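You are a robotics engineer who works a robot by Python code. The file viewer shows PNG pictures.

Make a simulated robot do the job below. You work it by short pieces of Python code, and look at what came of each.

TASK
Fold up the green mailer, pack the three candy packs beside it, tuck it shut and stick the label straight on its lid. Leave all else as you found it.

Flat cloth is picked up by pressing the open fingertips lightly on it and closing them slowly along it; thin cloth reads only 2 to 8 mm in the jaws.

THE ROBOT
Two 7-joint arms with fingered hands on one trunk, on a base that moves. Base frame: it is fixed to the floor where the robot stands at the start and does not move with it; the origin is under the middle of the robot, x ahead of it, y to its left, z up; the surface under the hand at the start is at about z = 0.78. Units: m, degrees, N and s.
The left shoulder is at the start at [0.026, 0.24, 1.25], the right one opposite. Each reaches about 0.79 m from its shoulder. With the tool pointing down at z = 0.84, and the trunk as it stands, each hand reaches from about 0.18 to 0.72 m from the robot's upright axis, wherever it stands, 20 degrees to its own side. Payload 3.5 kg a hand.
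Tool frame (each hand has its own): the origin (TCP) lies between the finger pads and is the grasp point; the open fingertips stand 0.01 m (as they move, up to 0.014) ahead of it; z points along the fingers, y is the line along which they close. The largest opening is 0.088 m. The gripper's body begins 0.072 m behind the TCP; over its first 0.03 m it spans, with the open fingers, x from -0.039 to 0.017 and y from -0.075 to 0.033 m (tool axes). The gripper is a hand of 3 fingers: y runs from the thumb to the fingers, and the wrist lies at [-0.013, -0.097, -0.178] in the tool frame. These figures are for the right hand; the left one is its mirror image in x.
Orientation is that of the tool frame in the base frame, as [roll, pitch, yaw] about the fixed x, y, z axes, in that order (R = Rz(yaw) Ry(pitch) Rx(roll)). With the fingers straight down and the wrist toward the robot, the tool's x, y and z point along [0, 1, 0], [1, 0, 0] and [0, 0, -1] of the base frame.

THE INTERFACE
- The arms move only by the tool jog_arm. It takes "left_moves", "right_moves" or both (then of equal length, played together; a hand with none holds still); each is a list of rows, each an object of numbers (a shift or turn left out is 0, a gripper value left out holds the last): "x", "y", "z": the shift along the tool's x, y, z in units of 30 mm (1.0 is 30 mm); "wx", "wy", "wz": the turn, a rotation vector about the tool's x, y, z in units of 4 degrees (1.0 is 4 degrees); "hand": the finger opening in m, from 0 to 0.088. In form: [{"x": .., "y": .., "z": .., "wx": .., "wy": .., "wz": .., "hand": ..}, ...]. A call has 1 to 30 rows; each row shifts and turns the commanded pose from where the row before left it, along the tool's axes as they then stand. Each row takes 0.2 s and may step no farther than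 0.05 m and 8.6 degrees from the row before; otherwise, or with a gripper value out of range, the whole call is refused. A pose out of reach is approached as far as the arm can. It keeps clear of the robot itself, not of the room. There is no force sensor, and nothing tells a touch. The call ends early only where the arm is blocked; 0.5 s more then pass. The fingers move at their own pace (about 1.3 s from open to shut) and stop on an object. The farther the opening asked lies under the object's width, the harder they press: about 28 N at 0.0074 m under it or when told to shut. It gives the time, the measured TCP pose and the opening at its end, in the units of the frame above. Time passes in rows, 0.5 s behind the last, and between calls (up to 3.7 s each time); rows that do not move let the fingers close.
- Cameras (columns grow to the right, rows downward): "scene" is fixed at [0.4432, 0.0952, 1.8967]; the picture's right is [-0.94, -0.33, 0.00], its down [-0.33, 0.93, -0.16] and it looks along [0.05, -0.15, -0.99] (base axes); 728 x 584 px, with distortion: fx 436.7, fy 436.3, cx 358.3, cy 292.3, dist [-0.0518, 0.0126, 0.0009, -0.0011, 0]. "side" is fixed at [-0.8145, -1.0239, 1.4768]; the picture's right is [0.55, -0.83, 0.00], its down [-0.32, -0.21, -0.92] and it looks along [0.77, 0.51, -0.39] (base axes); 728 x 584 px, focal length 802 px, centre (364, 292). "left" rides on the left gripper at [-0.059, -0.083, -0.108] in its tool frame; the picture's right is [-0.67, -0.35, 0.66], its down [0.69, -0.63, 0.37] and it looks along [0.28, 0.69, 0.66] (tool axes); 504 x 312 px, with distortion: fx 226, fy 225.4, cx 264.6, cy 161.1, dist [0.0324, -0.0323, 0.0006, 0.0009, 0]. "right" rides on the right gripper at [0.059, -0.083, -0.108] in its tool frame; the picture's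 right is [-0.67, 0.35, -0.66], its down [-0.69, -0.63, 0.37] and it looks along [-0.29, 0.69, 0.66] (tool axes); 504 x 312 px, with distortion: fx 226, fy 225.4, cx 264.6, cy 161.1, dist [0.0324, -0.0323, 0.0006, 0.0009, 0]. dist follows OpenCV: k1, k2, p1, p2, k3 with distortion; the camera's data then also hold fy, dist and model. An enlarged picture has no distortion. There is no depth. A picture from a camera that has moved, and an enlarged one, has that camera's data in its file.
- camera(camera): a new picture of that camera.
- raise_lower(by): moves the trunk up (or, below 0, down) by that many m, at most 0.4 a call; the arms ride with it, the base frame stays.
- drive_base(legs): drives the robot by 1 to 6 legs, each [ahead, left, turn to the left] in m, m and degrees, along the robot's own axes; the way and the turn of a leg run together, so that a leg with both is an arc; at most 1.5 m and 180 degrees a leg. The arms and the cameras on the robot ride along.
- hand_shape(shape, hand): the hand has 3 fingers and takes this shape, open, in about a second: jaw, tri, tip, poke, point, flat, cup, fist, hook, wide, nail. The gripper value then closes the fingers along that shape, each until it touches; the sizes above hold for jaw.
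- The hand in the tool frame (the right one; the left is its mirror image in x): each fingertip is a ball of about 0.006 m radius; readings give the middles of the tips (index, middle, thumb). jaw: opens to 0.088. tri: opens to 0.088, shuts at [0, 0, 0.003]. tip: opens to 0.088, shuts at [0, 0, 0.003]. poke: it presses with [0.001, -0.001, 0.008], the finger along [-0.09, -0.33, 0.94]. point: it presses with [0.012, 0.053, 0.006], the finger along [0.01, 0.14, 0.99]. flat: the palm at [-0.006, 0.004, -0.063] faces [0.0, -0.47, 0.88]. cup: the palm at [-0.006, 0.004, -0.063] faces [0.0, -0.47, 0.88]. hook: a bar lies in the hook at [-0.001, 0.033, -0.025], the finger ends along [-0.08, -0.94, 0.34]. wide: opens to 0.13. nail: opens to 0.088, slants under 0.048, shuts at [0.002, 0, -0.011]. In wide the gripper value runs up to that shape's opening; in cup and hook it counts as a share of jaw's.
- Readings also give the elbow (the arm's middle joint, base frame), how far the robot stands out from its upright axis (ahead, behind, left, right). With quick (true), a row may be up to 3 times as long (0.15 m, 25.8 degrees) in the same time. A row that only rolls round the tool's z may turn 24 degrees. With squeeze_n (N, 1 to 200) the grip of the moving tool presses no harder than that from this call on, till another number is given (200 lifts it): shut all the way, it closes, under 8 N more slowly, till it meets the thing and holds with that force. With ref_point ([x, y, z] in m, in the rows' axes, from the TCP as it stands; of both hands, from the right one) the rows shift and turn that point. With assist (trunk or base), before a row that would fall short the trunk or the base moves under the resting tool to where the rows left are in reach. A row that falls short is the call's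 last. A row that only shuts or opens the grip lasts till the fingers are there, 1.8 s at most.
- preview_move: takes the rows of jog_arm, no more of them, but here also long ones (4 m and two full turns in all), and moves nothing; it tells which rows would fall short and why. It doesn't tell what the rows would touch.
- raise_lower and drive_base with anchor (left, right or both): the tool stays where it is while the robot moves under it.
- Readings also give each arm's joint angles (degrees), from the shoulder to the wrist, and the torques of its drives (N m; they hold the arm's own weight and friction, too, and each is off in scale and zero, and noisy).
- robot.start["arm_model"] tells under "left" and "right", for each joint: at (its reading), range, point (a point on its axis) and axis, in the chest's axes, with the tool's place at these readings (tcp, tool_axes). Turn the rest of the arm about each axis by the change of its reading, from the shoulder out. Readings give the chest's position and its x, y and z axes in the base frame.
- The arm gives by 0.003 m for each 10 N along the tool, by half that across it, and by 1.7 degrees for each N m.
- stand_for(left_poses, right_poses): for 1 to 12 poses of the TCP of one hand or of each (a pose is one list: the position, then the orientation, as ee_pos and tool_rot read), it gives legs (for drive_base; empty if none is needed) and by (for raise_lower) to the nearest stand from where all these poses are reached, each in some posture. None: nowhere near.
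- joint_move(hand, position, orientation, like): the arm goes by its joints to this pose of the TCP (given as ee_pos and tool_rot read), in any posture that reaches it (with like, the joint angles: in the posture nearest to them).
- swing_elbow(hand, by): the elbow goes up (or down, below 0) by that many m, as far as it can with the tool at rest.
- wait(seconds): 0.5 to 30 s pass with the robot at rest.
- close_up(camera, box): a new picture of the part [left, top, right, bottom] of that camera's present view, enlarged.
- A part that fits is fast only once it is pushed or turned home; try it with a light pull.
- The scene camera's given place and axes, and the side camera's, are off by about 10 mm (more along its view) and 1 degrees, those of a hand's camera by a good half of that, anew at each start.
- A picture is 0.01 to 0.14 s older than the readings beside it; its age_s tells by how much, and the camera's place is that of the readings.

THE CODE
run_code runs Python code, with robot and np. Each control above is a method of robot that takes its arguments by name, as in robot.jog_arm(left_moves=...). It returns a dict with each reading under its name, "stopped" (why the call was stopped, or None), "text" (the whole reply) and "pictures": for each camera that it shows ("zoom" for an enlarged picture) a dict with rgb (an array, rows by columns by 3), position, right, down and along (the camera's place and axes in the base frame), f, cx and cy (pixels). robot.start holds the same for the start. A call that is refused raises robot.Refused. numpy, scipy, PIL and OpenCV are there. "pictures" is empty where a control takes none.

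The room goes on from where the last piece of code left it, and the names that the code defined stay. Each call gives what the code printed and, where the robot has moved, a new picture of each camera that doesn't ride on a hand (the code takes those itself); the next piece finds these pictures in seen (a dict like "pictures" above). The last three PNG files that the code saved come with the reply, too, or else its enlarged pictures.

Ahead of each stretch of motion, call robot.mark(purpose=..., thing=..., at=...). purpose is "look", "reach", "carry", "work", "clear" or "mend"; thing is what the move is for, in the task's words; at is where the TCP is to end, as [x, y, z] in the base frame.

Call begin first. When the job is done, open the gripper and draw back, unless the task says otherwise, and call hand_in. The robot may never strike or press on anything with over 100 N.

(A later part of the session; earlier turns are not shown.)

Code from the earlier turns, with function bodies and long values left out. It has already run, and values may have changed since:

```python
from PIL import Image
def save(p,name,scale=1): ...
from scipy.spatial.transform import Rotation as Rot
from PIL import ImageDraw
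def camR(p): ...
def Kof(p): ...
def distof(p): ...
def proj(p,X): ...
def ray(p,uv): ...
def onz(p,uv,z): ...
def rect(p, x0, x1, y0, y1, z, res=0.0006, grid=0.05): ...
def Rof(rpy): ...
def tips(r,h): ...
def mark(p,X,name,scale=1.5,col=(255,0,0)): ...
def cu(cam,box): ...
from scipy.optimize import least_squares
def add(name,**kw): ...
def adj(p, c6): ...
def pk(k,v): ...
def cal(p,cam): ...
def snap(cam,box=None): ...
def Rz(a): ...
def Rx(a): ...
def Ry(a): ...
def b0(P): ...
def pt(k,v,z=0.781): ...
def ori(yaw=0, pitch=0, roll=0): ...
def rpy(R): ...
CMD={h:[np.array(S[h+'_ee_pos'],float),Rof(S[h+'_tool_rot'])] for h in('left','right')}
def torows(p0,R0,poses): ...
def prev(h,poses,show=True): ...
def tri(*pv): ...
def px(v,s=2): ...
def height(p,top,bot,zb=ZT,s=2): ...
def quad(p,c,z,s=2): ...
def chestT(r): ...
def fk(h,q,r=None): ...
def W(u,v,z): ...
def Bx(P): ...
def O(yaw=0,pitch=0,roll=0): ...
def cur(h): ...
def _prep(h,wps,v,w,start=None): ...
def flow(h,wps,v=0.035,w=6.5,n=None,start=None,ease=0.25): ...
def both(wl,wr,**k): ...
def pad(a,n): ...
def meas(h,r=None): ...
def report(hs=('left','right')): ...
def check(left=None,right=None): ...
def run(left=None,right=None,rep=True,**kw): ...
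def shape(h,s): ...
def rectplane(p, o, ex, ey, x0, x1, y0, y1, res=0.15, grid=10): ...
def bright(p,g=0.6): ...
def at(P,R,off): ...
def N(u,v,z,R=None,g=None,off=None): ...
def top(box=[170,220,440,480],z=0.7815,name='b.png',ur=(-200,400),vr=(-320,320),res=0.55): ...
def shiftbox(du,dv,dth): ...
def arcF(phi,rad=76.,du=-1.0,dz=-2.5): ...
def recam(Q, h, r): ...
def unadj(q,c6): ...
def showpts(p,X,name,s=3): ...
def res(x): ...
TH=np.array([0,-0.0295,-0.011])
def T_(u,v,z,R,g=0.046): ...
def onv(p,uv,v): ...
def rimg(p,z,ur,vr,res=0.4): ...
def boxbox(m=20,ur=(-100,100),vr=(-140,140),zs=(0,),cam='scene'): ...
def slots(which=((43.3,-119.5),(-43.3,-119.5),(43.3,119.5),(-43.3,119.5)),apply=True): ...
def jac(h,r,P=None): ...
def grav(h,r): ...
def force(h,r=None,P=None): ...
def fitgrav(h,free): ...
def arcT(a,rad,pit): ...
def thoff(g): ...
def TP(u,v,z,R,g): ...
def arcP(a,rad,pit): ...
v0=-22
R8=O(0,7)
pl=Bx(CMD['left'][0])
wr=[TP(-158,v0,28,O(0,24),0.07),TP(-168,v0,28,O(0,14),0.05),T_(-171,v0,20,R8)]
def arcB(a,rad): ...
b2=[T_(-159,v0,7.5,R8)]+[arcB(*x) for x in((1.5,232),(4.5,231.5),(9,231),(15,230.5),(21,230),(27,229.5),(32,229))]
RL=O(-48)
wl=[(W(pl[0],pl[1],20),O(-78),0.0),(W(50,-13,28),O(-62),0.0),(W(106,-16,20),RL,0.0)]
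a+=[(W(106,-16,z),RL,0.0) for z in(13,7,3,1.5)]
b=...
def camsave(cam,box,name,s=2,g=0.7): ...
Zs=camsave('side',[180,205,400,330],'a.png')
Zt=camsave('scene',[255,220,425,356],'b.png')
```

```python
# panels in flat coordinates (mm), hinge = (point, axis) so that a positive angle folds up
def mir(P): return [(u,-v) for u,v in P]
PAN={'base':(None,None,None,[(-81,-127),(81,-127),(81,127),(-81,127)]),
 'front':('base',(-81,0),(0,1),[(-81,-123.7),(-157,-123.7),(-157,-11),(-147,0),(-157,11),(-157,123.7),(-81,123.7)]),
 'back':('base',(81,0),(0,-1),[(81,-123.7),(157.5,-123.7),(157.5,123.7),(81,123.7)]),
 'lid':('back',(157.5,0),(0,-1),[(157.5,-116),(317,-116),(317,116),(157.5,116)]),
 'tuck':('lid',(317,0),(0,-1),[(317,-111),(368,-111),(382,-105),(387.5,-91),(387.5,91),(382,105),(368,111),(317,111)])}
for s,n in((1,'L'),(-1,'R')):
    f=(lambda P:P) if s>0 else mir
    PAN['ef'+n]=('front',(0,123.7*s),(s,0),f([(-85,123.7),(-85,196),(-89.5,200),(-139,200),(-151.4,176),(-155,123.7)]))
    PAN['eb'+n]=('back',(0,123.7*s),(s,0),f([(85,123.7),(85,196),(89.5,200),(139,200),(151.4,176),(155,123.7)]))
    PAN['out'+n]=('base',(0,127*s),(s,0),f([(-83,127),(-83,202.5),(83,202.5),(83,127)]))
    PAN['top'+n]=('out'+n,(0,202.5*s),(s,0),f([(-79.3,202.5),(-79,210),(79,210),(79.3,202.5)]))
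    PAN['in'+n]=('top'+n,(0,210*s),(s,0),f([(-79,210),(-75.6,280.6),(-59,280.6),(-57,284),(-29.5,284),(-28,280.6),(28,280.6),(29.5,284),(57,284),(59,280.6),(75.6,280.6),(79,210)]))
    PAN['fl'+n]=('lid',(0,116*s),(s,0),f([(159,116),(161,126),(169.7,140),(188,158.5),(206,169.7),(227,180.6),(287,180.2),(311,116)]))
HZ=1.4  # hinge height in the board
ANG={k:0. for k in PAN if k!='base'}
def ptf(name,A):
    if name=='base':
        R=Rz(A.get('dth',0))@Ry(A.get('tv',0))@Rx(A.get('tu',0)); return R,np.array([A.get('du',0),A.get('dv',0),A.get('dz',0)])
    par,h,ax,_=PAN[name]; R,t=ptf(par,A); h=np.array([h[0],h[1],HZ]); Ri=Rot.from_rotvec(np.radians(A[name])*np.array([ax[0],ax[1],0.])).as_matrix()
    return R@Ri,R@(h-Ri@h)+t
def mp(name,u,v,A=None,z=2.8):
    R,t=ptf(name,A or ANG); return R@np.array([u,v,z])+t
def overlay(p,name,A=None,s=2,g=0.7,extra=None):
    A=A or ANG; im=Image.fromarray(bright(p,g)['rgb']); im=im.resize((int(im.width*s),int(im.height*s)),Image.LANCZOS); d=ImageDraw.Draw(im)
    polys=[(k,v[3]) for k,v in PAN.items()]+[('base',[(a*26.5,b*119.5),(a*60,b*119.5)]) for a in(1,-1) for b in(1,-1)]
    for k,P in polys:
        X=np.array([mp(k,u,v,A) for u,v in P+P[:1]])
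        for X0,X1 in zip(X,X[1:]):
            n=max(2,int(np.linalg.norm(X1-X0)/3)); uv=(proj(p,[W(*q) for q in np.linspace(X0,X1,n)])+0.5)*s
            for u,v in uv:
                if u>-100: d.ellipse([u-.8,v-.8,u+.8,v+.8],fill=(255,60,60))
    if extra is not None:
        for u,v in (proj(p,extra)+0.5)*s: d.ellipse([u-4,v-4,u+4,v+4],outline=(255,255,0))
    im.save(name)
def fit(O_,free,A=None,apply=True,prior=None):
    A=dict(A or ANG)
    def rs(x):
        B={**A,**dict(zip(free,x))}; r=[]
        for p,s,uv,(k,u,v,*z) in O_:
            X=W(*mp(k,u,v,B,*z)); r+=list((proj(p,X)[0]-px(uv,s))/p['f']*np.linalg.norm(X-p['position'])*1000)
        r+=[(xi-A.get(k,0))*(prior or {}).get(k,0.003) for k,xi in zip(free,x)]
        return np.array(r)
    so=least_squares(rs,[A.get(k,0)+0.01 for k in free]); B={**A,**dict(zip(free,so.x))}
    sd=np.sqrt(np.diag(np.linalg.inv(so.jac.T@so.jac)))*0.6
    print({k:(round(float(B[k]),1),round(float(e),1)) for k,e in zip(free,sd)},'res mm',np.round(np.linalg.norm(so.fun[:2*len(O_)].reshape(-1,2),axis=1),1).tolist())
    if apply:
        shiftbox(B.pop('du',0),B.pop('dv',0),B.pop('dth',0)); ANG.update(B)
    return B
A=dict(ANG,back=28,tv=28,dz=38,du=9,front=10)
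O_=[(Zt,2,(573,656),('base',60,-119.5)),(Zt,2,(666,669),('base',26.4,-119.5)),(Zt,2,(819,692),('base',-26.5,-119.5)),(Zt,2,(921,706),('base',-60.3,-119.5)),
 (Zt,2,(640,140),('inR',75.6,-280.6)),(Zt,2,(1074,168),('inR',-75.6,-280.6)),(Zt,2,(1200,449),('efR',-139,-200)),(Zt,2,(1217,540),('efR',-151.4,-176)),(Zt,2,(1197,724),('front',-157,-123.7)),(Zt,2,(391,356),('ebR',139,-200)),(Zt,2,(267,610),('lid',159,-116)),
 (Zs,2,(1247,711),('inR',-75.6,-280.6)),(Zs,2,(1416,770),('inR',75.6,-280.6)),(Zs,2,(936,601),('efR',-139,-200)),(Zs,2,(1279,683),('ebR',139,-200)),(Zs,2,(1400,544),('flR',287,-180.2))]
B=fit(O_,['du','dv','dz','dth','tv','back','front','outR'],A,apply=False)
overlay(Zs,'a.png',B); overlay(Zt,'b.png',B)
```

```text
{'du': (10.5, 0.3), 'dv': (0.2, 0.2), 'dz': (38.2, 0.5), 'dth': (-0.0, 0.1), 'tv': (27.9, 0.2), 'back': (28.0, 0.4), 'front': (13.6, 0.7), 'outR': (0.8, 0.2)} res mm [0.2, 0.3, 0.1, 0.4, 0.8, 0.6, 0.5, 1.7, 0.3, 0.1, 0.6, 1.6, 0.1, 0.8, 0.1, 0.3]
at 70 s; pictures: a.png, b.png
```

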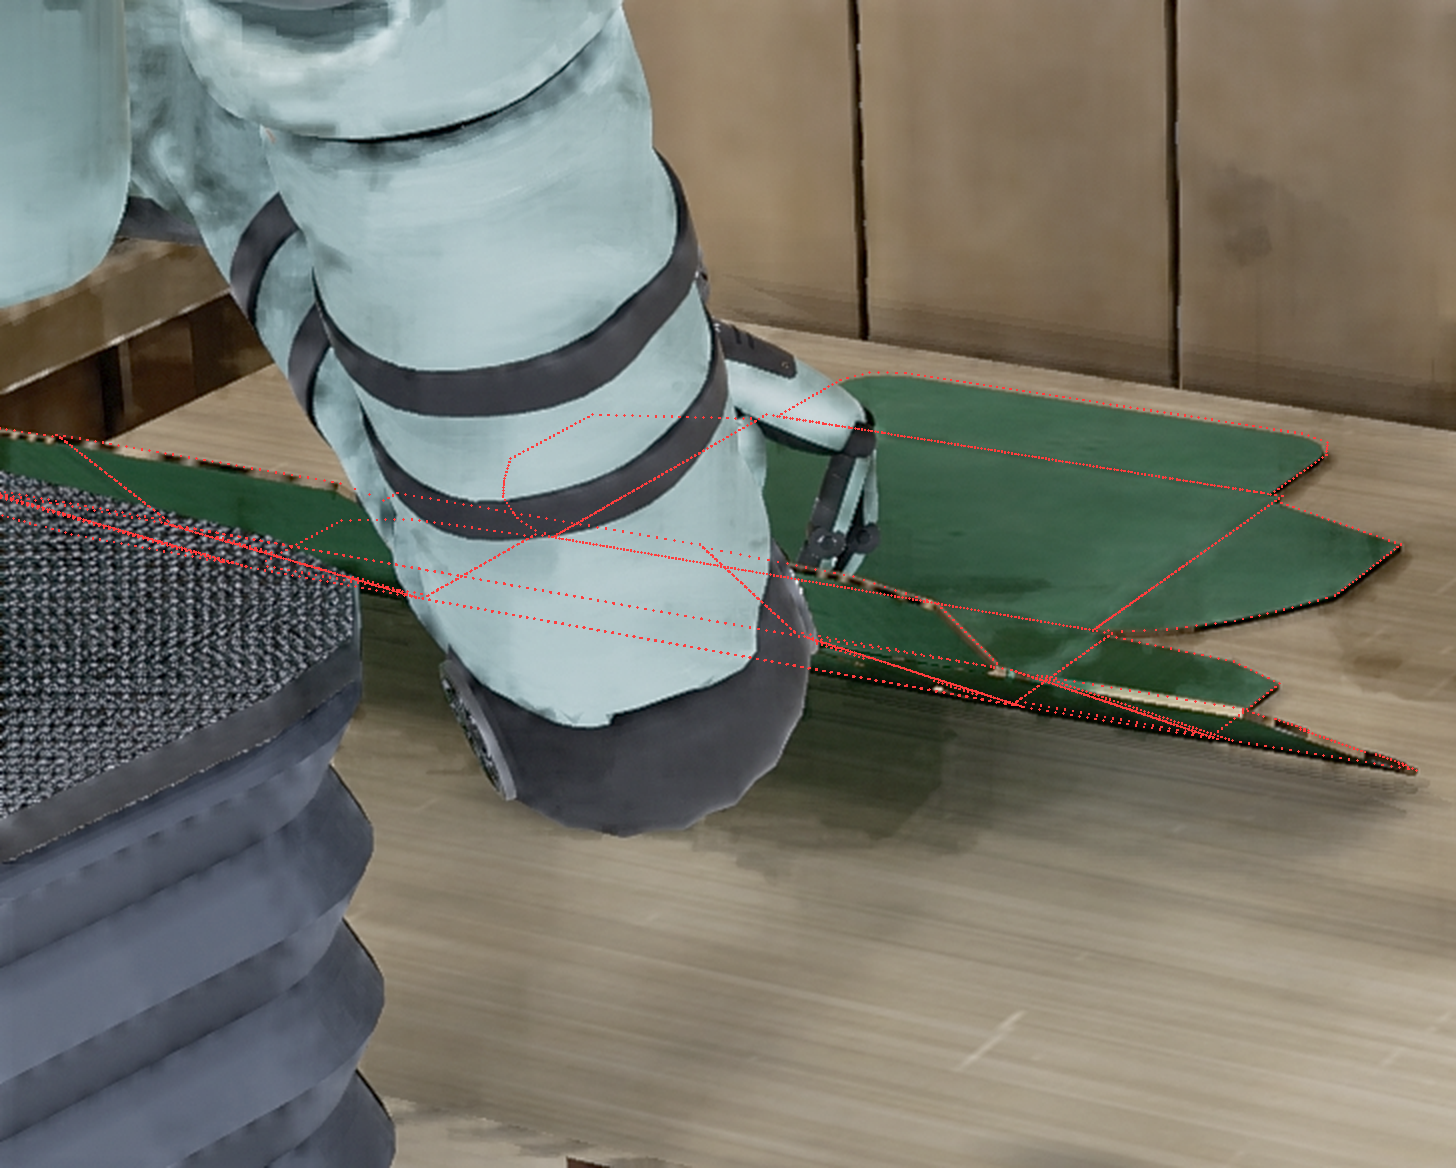

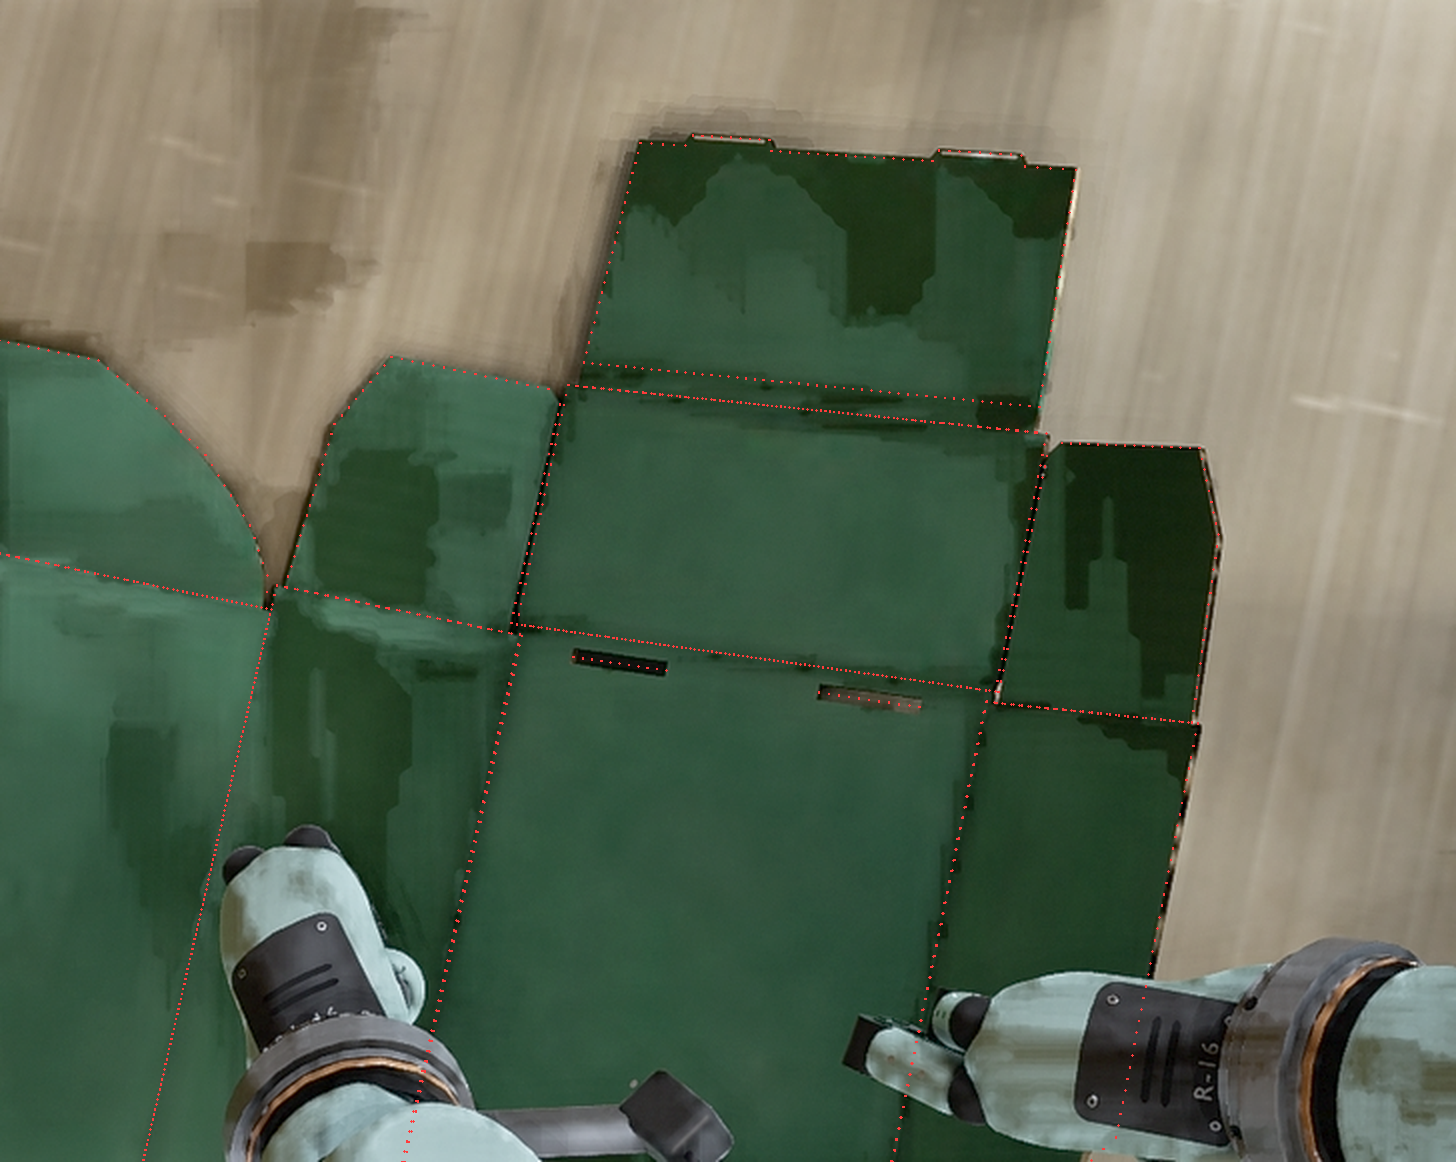

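```python
b=[arcB(*x) for x in((36,229.3),(40,229.5),(43,229.5),(44,226),(45,221),(46,216))]
print(check(None,b))
robot.mark(purpose='work',thing='green mailer, back and front creases',at=list(b[-1][0]))
r=run(None,b); F=force('right',P=tips(r,'right')[2]); print('F',F,force('left'),r['right_fingertips'])
Zs=camsave('side',[180,180,400,330],'a.png')
Q2=snap('right'); save(bright(Q2),'b.png',2.5)
```

```text
True
right tcp [-48.2 -22.4 158.2] err [-2.2 -0.4  2.2] [ 0.1 -0.3 -0.1] open 0.0456 tips [[-20.2, -22.4, 172.7], [-55.5, -29.2, 196.7], [-77.9, -21.8, 166.3]]
   q [37.1, -1.5, -45.9, 93.4, 23.7, -105.0, 83.4] tau [10.53, -3.24, 2.36, 4.11, -0.34, -0.06, 0.11] elbow [0.2102, -0.1892, 1.0109]
t 71.7 chest [-0.0175, -0.0, 1.2499] base [-0.0015, -0.0044, 0.2]
F [ 0.5 -0.   0.7] [  4.9  -1.3 -20.6] [[0.0, 0.0296, -0.0108], [-0.0068, -0.0024, -0.0391], [0.0005, -0.0285, -0.0118]]
at 72 s; pictures: scene, side, a.png, b.png
```

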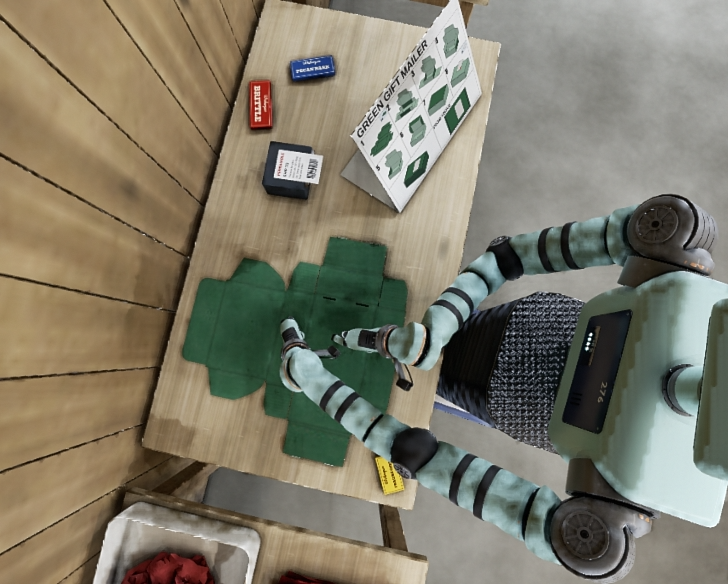

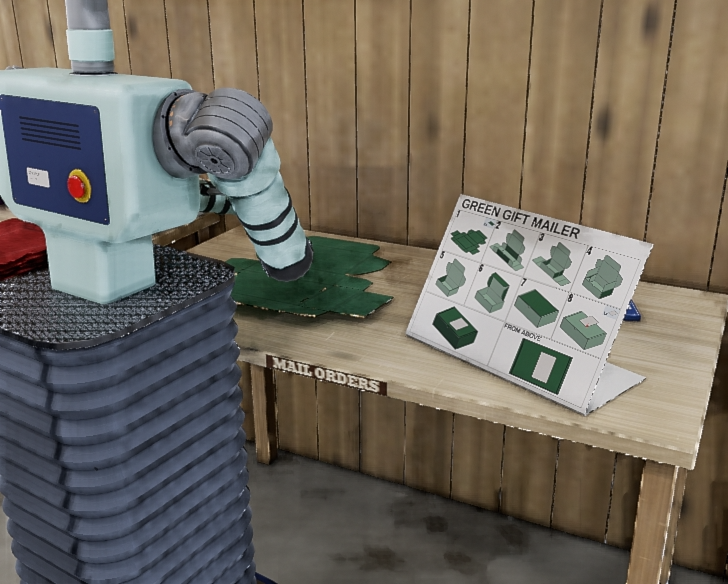

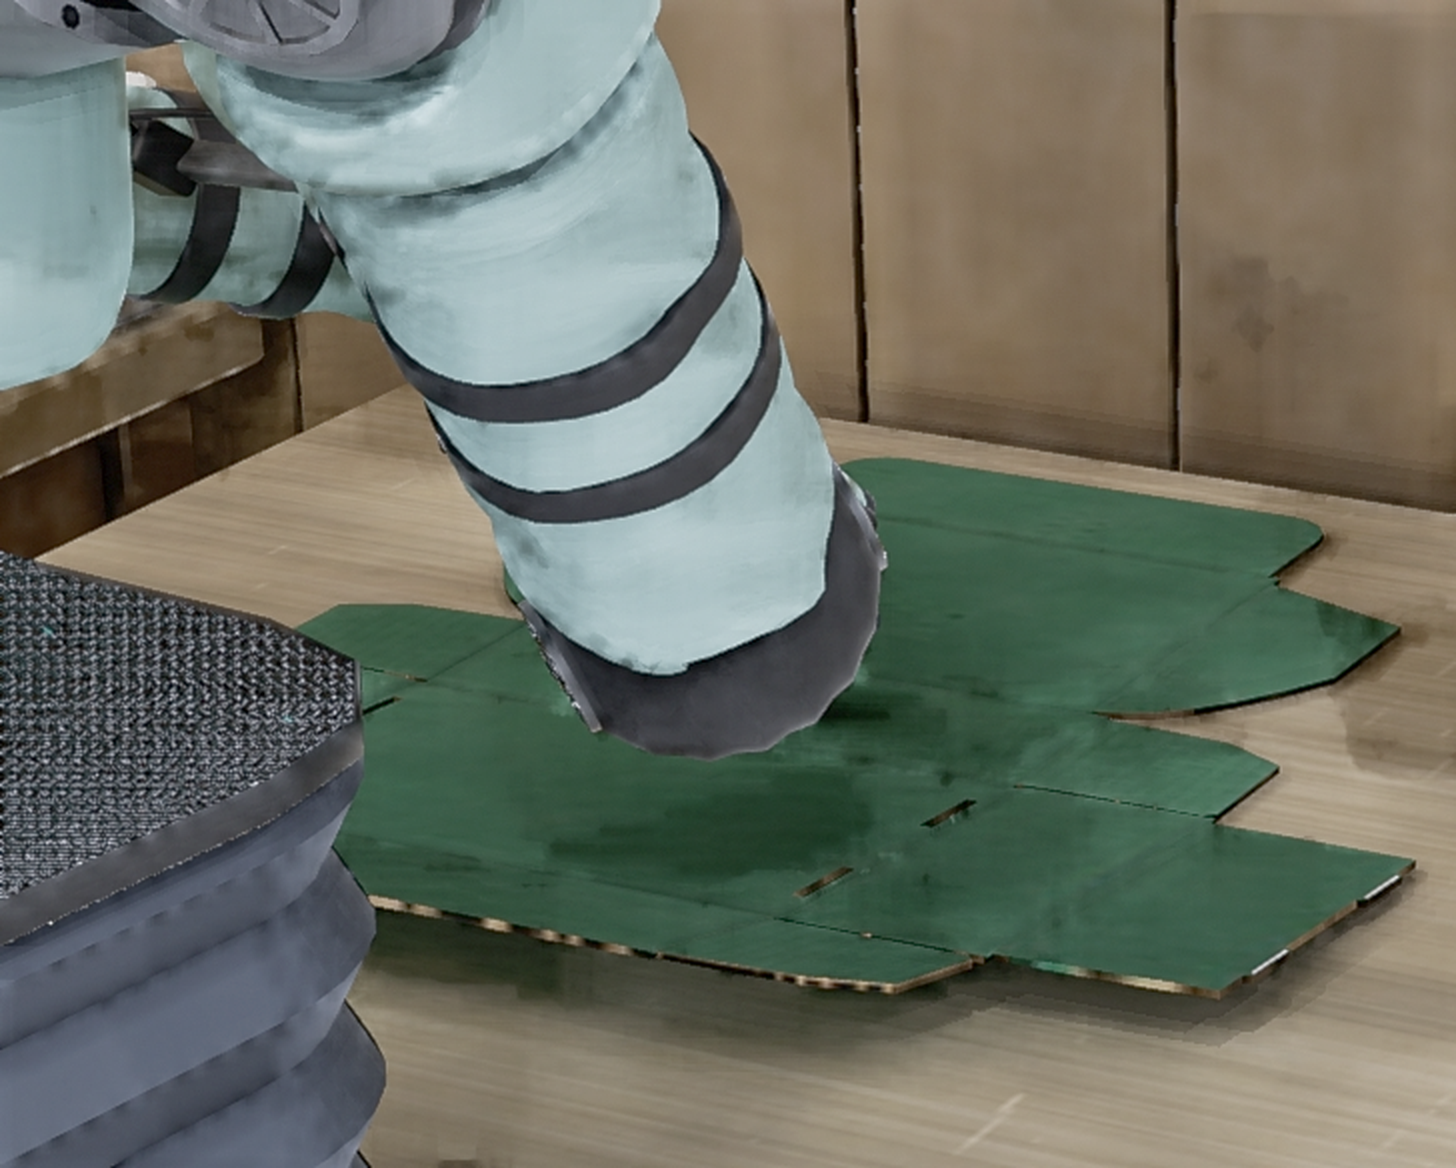

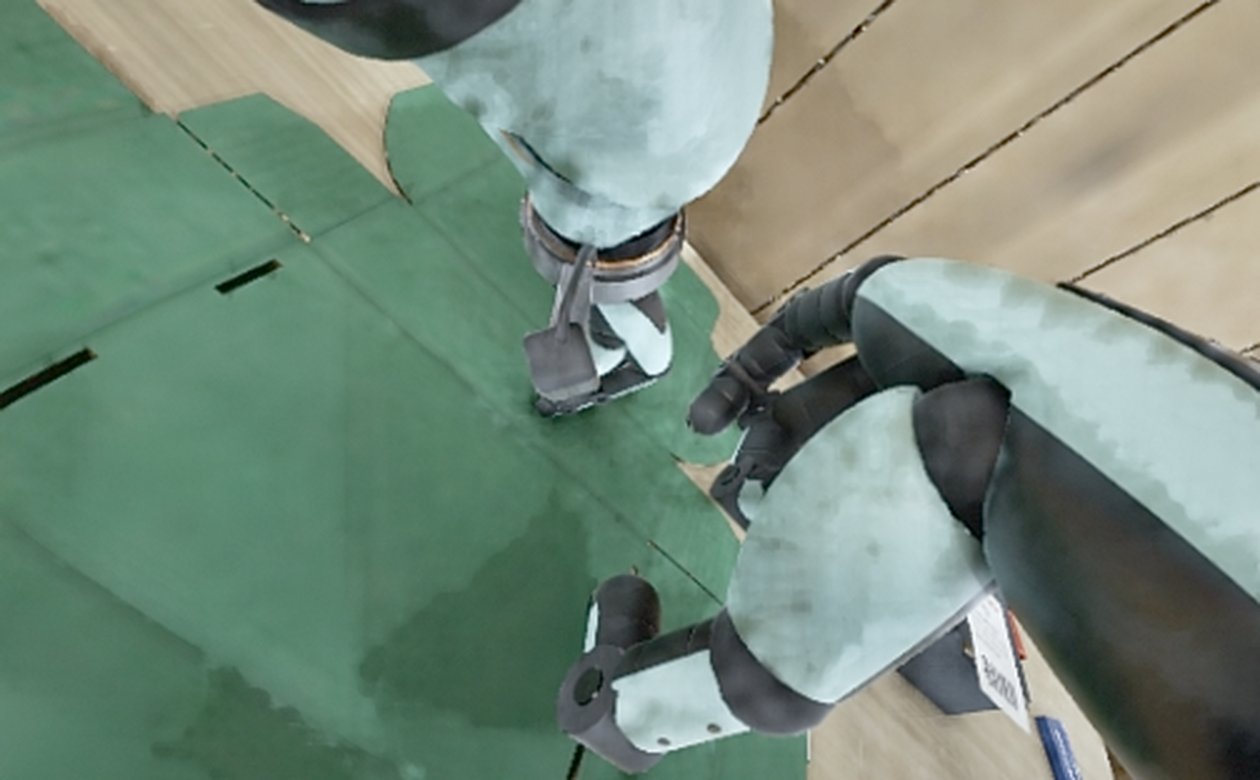

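```python
Zt=camsave('scene',[255,220,425,356],'b.png')
O_=[(Zs,2,(1219,988),('inR',-75.6,-280.6)),(Zs,2,(1415,862),('inR',75.6,-280.6)),(Zs,2,(894,986),('efR',-139,-200)),(Zs,2,(777,975),('efR',-151.4,-176)),(Zs,2,(1279,766),('ebR',139,-200)),(Zs,2,(1400,627),('flR',287,-180.2)),(Zs,2,(798,896),('base',-60.3,-119.5)),(Zs,2,(969,801),('base',60,-119.5)),
 (Q2,2.5,(279,263),('base',60,119.5)),(Q2,2.5,(218,291),('base',26.5,119.5)),(Q2,2.5,(95,352),('base',-26.5,119.5)),(Q2,2.5,(262,94),('ebL',139,200))]
B=fit(O_,['du','dv','dz','dth','tv','back','front'],dict(ANG,back=8,tv=8,dz=11,front=5),apply=False)
print(mp('front',-157,-30,B,0))
overlay(Zt,'b.png',B)
```

```text
{'du': (-2.3, 0.5), 'dv': (-1.9, 0.3), 'dz': (10.1, 0.5), 'dth': (-0.4, 0.1), 'tv': (5.5, 0.2), 'back': (5.6, 0.4), 'front': (5.6, 0.7)} res mm [2.1, 1.6, 1.9, 7.3, 0.5, 1.7, 2.2, 1.0, 0.1, 0.4, 3.0, 1.5]
[-157.80466474  -30.94605833   32.55845557]
at 72 s; pictures: b.png
```

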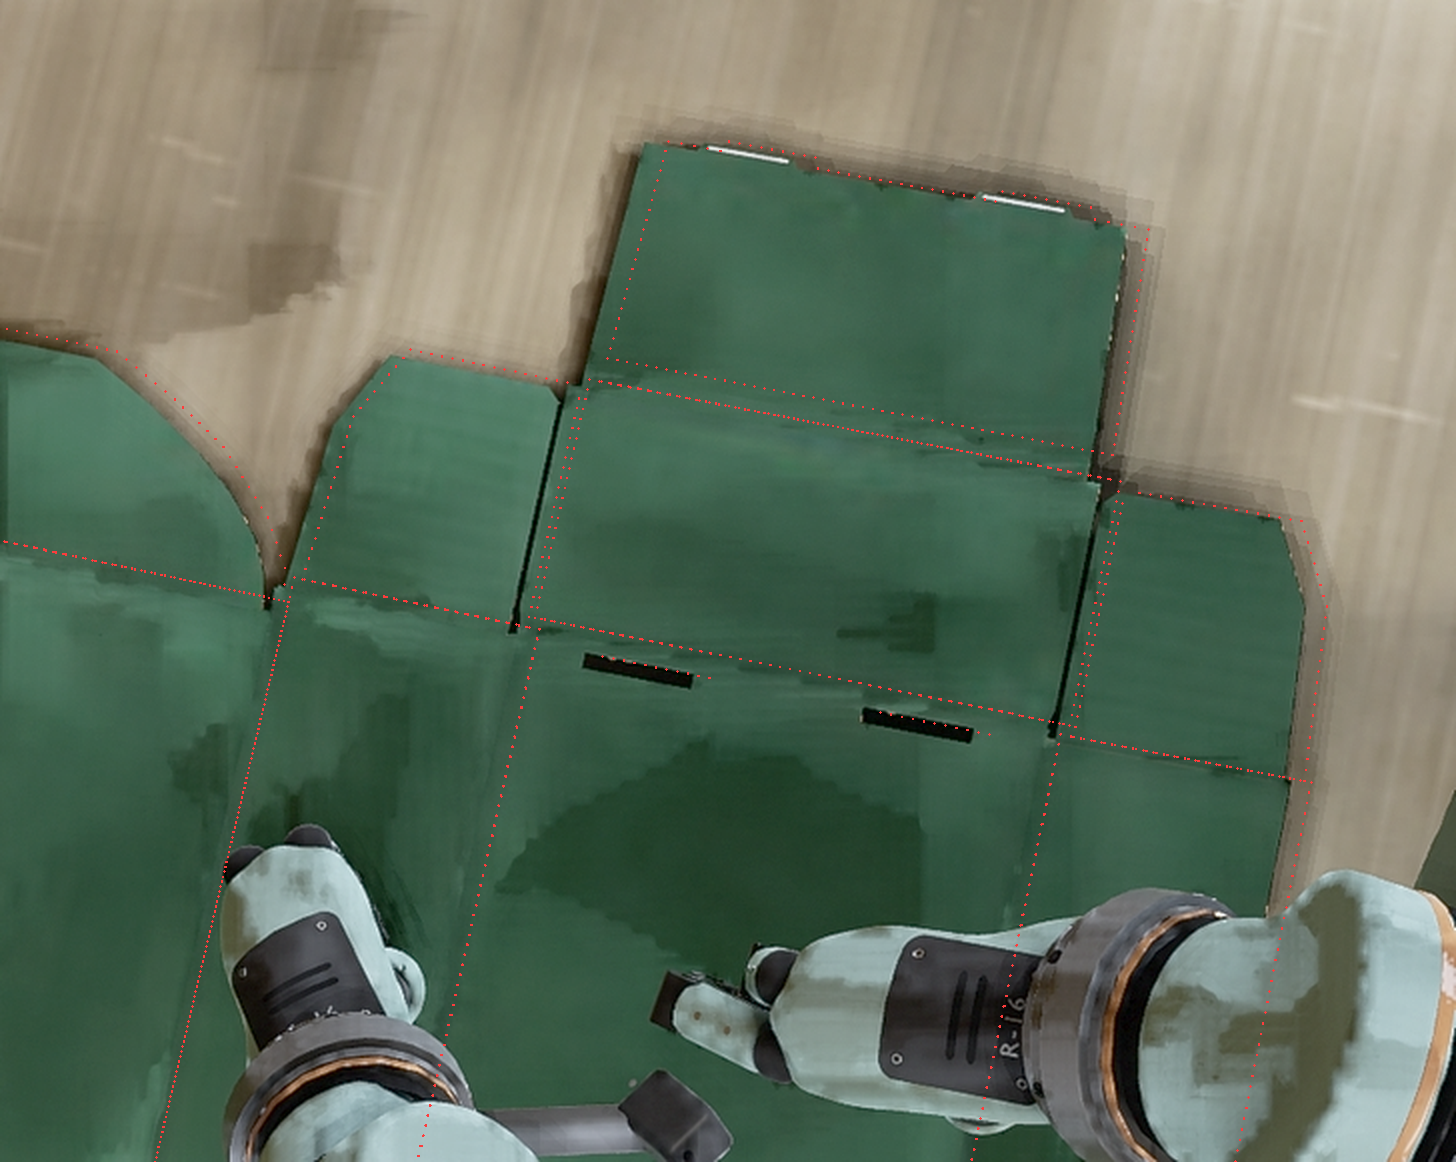

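```python
O_.pop(3)
O_+=[(Zt,2,(584,660),('base',60,-119.5)),(Zt,2,(972,736),('base',-60.3,-119.5)),(Zt,2,(645,143),('inR',75.6,-280.6)),(Zt,2,(1127,230),('inR',-75.6,-280.6)),(Zt,2,(1280,519),('efR',-139,-200)),(Zt,2,(1291,781),('front',-157,-123.7)),(Zt,2,(391,355),('ebR',139,-200)),(Zt,2,(267,610),('lid',159,-116))]
B=fit(O_,['du','dv','dz','dth','tv','back','front'],dict(ANG,back=8,tv=8,dz=11,front=5),apply=False)
print(mp('front',-157,-30,B,0),mp('front',-81,-30,B,0),mp('back',81,0,B,0))
```

```text
{'du': (1.6, 0.2), 'dv': (-0.6, 0.1), 'dz': (7.0, 0.3), 'dth': (0.2, 0.0), 'tv': (5.3, 0.2), 'back': (5.5, 0.4), 'front': (6.1, 0.8)} res mm [1.6, 1.5, 1.1, 0.8, 0.4, 0.7, 1.9, 1.1, 1.2, 1.8, 1.4, 0.5, 0.5, 0.9, 0.3, 0.3, 0.8, 0.1, 0.9]
[-153.62904162  -31.0787913    29.62937118] [-79.14233041 -30.86760627  14.54012819] [82.35967082 -0.40959455 -0.47833322]
at 72 s; pictures: none, as the robot has not moved
```

```python
shiftbox(1.2,-0.5,0.2); v0=-25; R20=O(0,22)
b=flow('right',[T_(-140,v0,125,O(0,12)),T_(-178,v0,55,O(0,19)),T_(-176,v0,20,R20),T_(-164,v0,15,R20),T_(-148,v0,16,R20)],v=0.032)
b+=[T_(-147,v0,19,R20)]
RL=O(-80)
a=[cur('left')]*(len(b)-1)+flow('left',[(W(104,-16,24),O(-52),0.0),(W(65,-15,36),O(-66),0.0),(W(28,-15,26),RL,0.0)],v=0.028)+[(W(28,-15,z),RL,0.0) for z in(17,9,4,1)]
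print(len(a),len(b),check(a,b))
if check(a,b):
    robot.mark(purpose='reach',thing='green mailer, front wall',at=list(b[-1][0]))
    r=run(a,b); F=force('right',P=tips(r,'right')[2]); print('F',F,force('left'),r['right_fingertips'])
    Q2=snap('right'); save(bright(Q2),'a.png',2.5); T=top(z=0.7821)
```

```text
18 9 True
left tcp [ 26.2 -17.   11.1] err [-1.8 -2.  10.1] [-0.2 -0.4 -0.3] open 0.0 tips [[20.7, -14.6, 10.6], [34.5, -15.6, 9.6], [27.7, -17.2, 11.7]]
   q [41.7, 14.5, -26.7, 50.6, 83.1, -70.7, -43.7] tau [5.24, 1.56, -1.08, -1.59, -1.27, -0.45, -0.26] elbow [0.2457, 0.2716, 1.036]
right tcp [-116.7  -25.    19.9] err [-1.2 -0.   0. ] [-0.  -0.4  0.1] open 0.047 tips [[-93.5, -25.0, 41.2], [-133.8, -31.8, 55.1], [-148.6, -24.9, 17.8]]
   q [26.2, 7.5, -72.0, 86.6, -11.0, -83.3, 106.8] tau [8.38, -4.91, 3.07, 4.9, -0.62, -0.35, 0.14] elbow [0.1565, -0.2408, 0.9746]
t 75.5 chest [-0.0173, -0.0, 1.2502] base [-0.0015, -0.0044, 0.2]
F [-0.9  0.1  3.6] [  3.4  -2.6 -21.6] [[0.0, 0.0296, -0.0108], [-0.0068, -0.0024, -0.0391], [0.0002, -0.0303, -0.0102]]
at 76 s; pictures: scene, side, a.png, b.png
```

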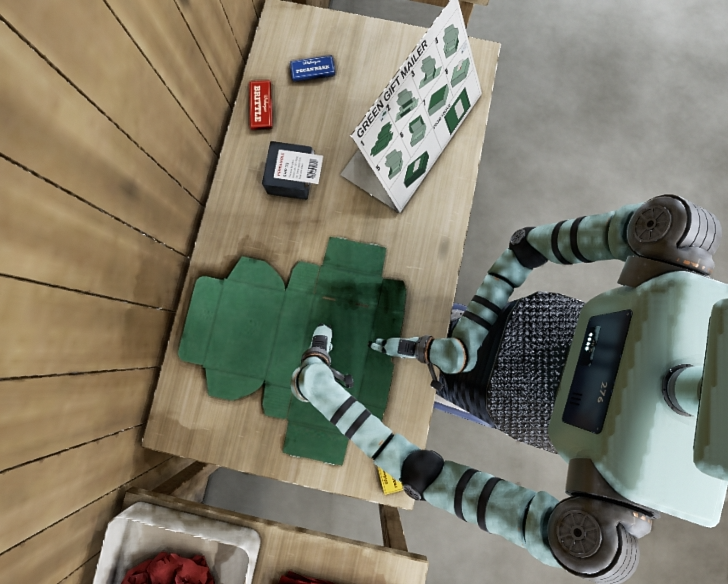

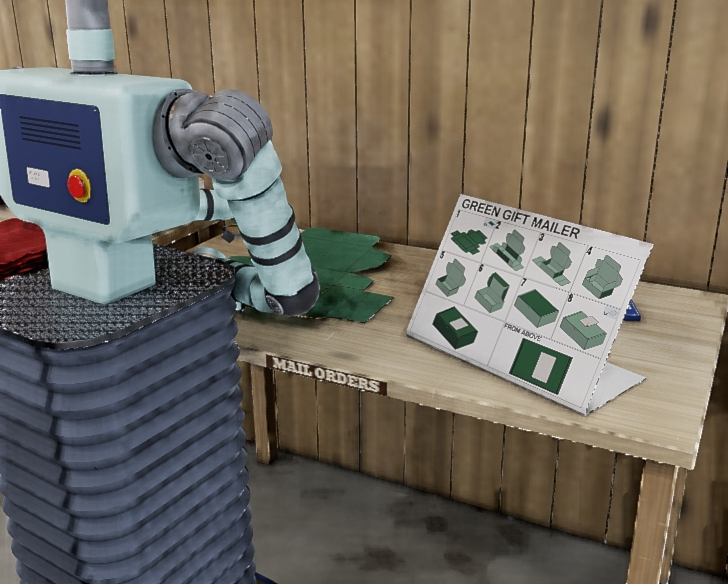

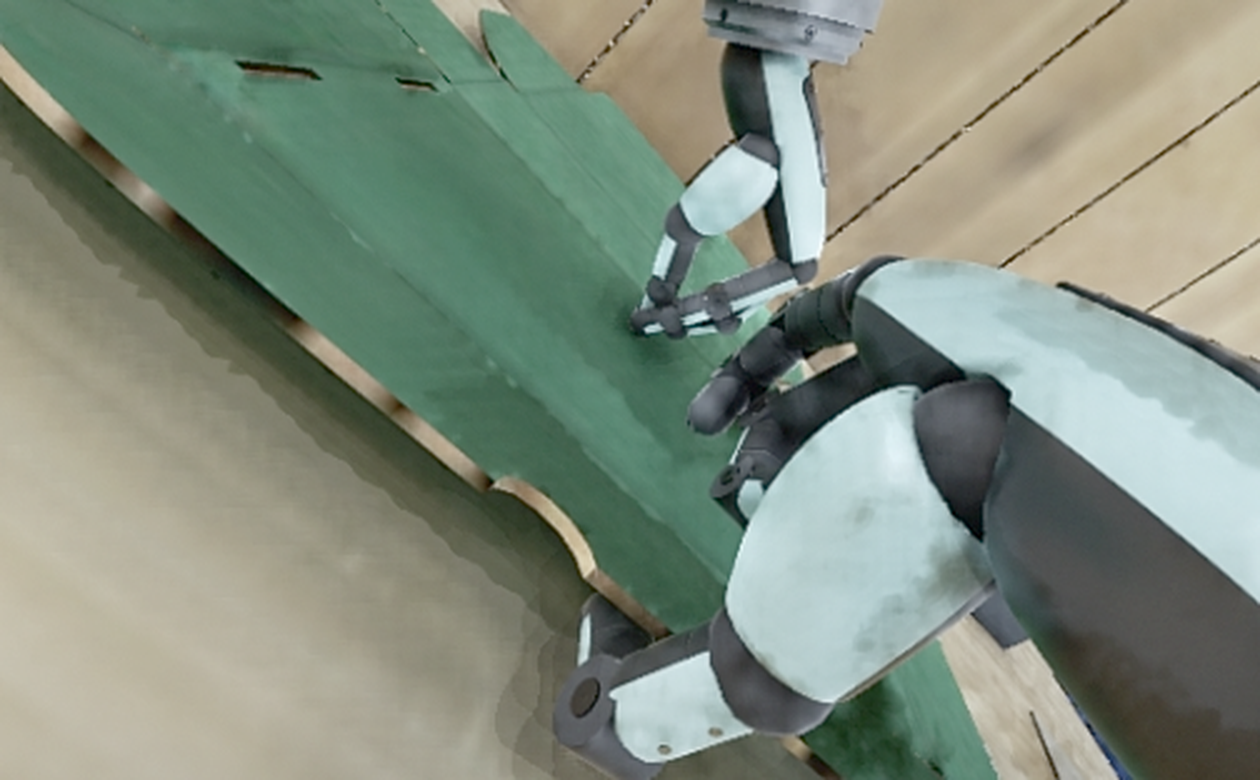

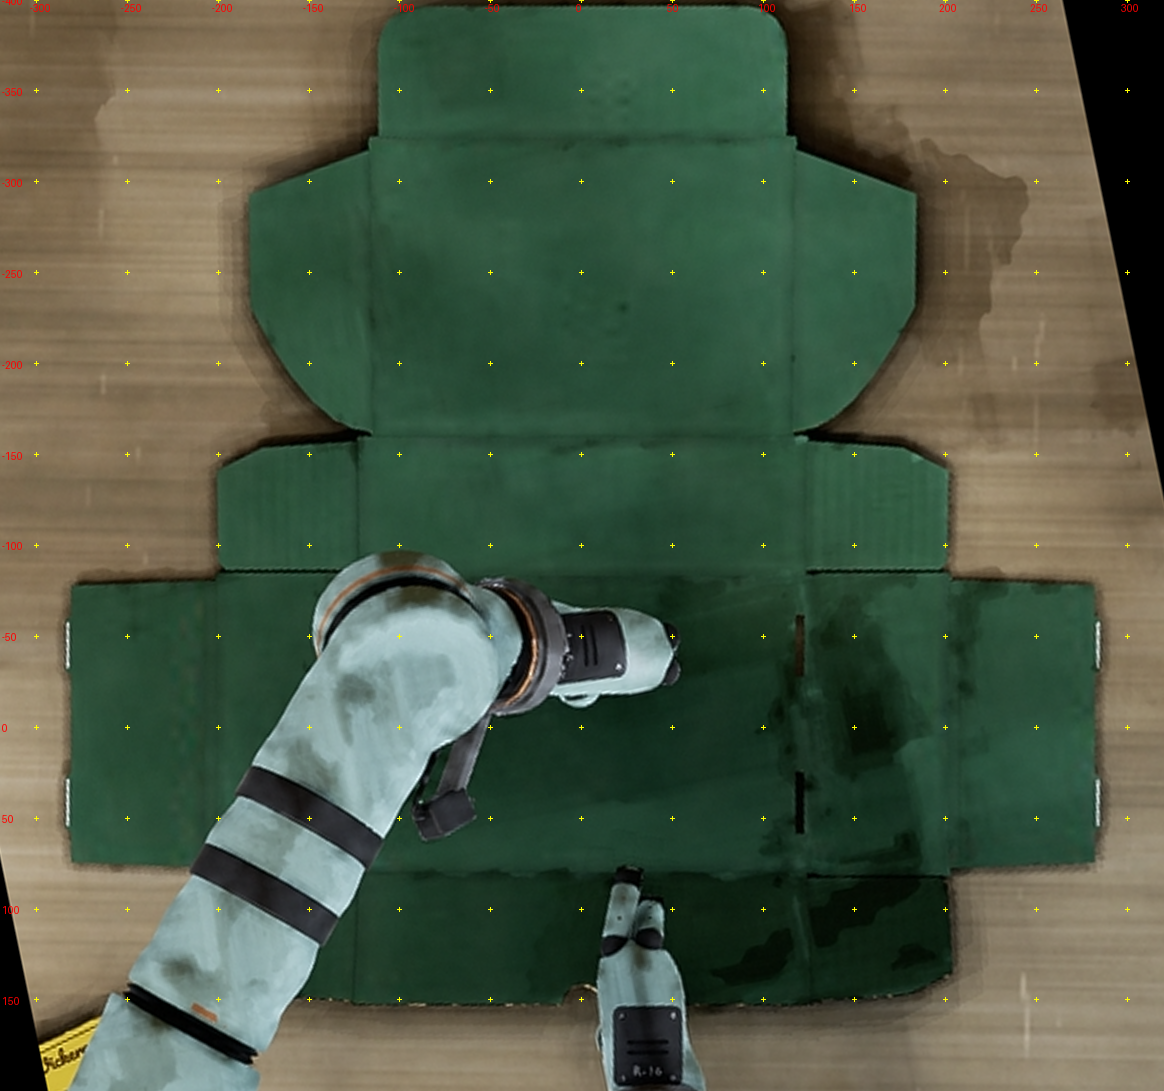

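```python
slots(which=((43.3,-119.5),(-43.3,-119.5)))
def arcT(a,rad,pit): return T_(-81-rad*np.cos(np.radians(a)),v0,1.4+rad*np.sin(np.radians(a)),O(0,pit))
b=[arcT(*x) for x in((20,67.5,22),(30,66,22),(43,65,23),(57,64,25),(71,63,28),(85,63,31),(97,63,34),(106,63,36),(111,63,37))]
print(check(None,b))
robot.mark(purpose='work',thing='green mailer, front wall',at=list(b[-1][0]))
r=run(None,b); F=force('right',P=tips(r,'right')[2]); print('F',F,force('left'),r['right_fingertips'])
Zs=camsave('side',[200,220,400,340],'a.png'); Zt=camsave('scene',[285,220,455,356],'b.png')
```

```text
(43.3, -119.5) [  45.1 -119.4] 33.2 4.4 True
(-43.3, -119.5) [ -41.7 -119.4] 32.8 4.0 True
shift [1.8 0.1] -0.03
True
right tcp [-30.5 -23.6  70.5] err [-2.3  1.4  1.3] [ 0.2 -0.2  0. ] open 0.046 tips [[-13.5, -23.7, 97.0], [-56.1, -30.5, 100.2], [-59.7, -23.7, 61.5]]
   q [36.0, 5.8, -71.1, 76.9, -21.8, -77.1, 114.2] tau [11.58, -2.78, 4.61, 2.96, -0.92, -0.53, 0.13] elbow [0.2015, -0.2279, 1.0026]
t 77.8 chest [-0.0174, 0.0001, 1.25] base [-0.0015, -0.0044, 0.2]
F [5.7 0.6 0.3] [  1.3  -1.8 -19.9] [[0.0, 0.0296, -0.0108], [-0.0068, -0.0024, -0.0391], [-0.0001, -0.0287, -0.0105]]
at 78 s; pictures: scene, side, a.png, b.png
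```

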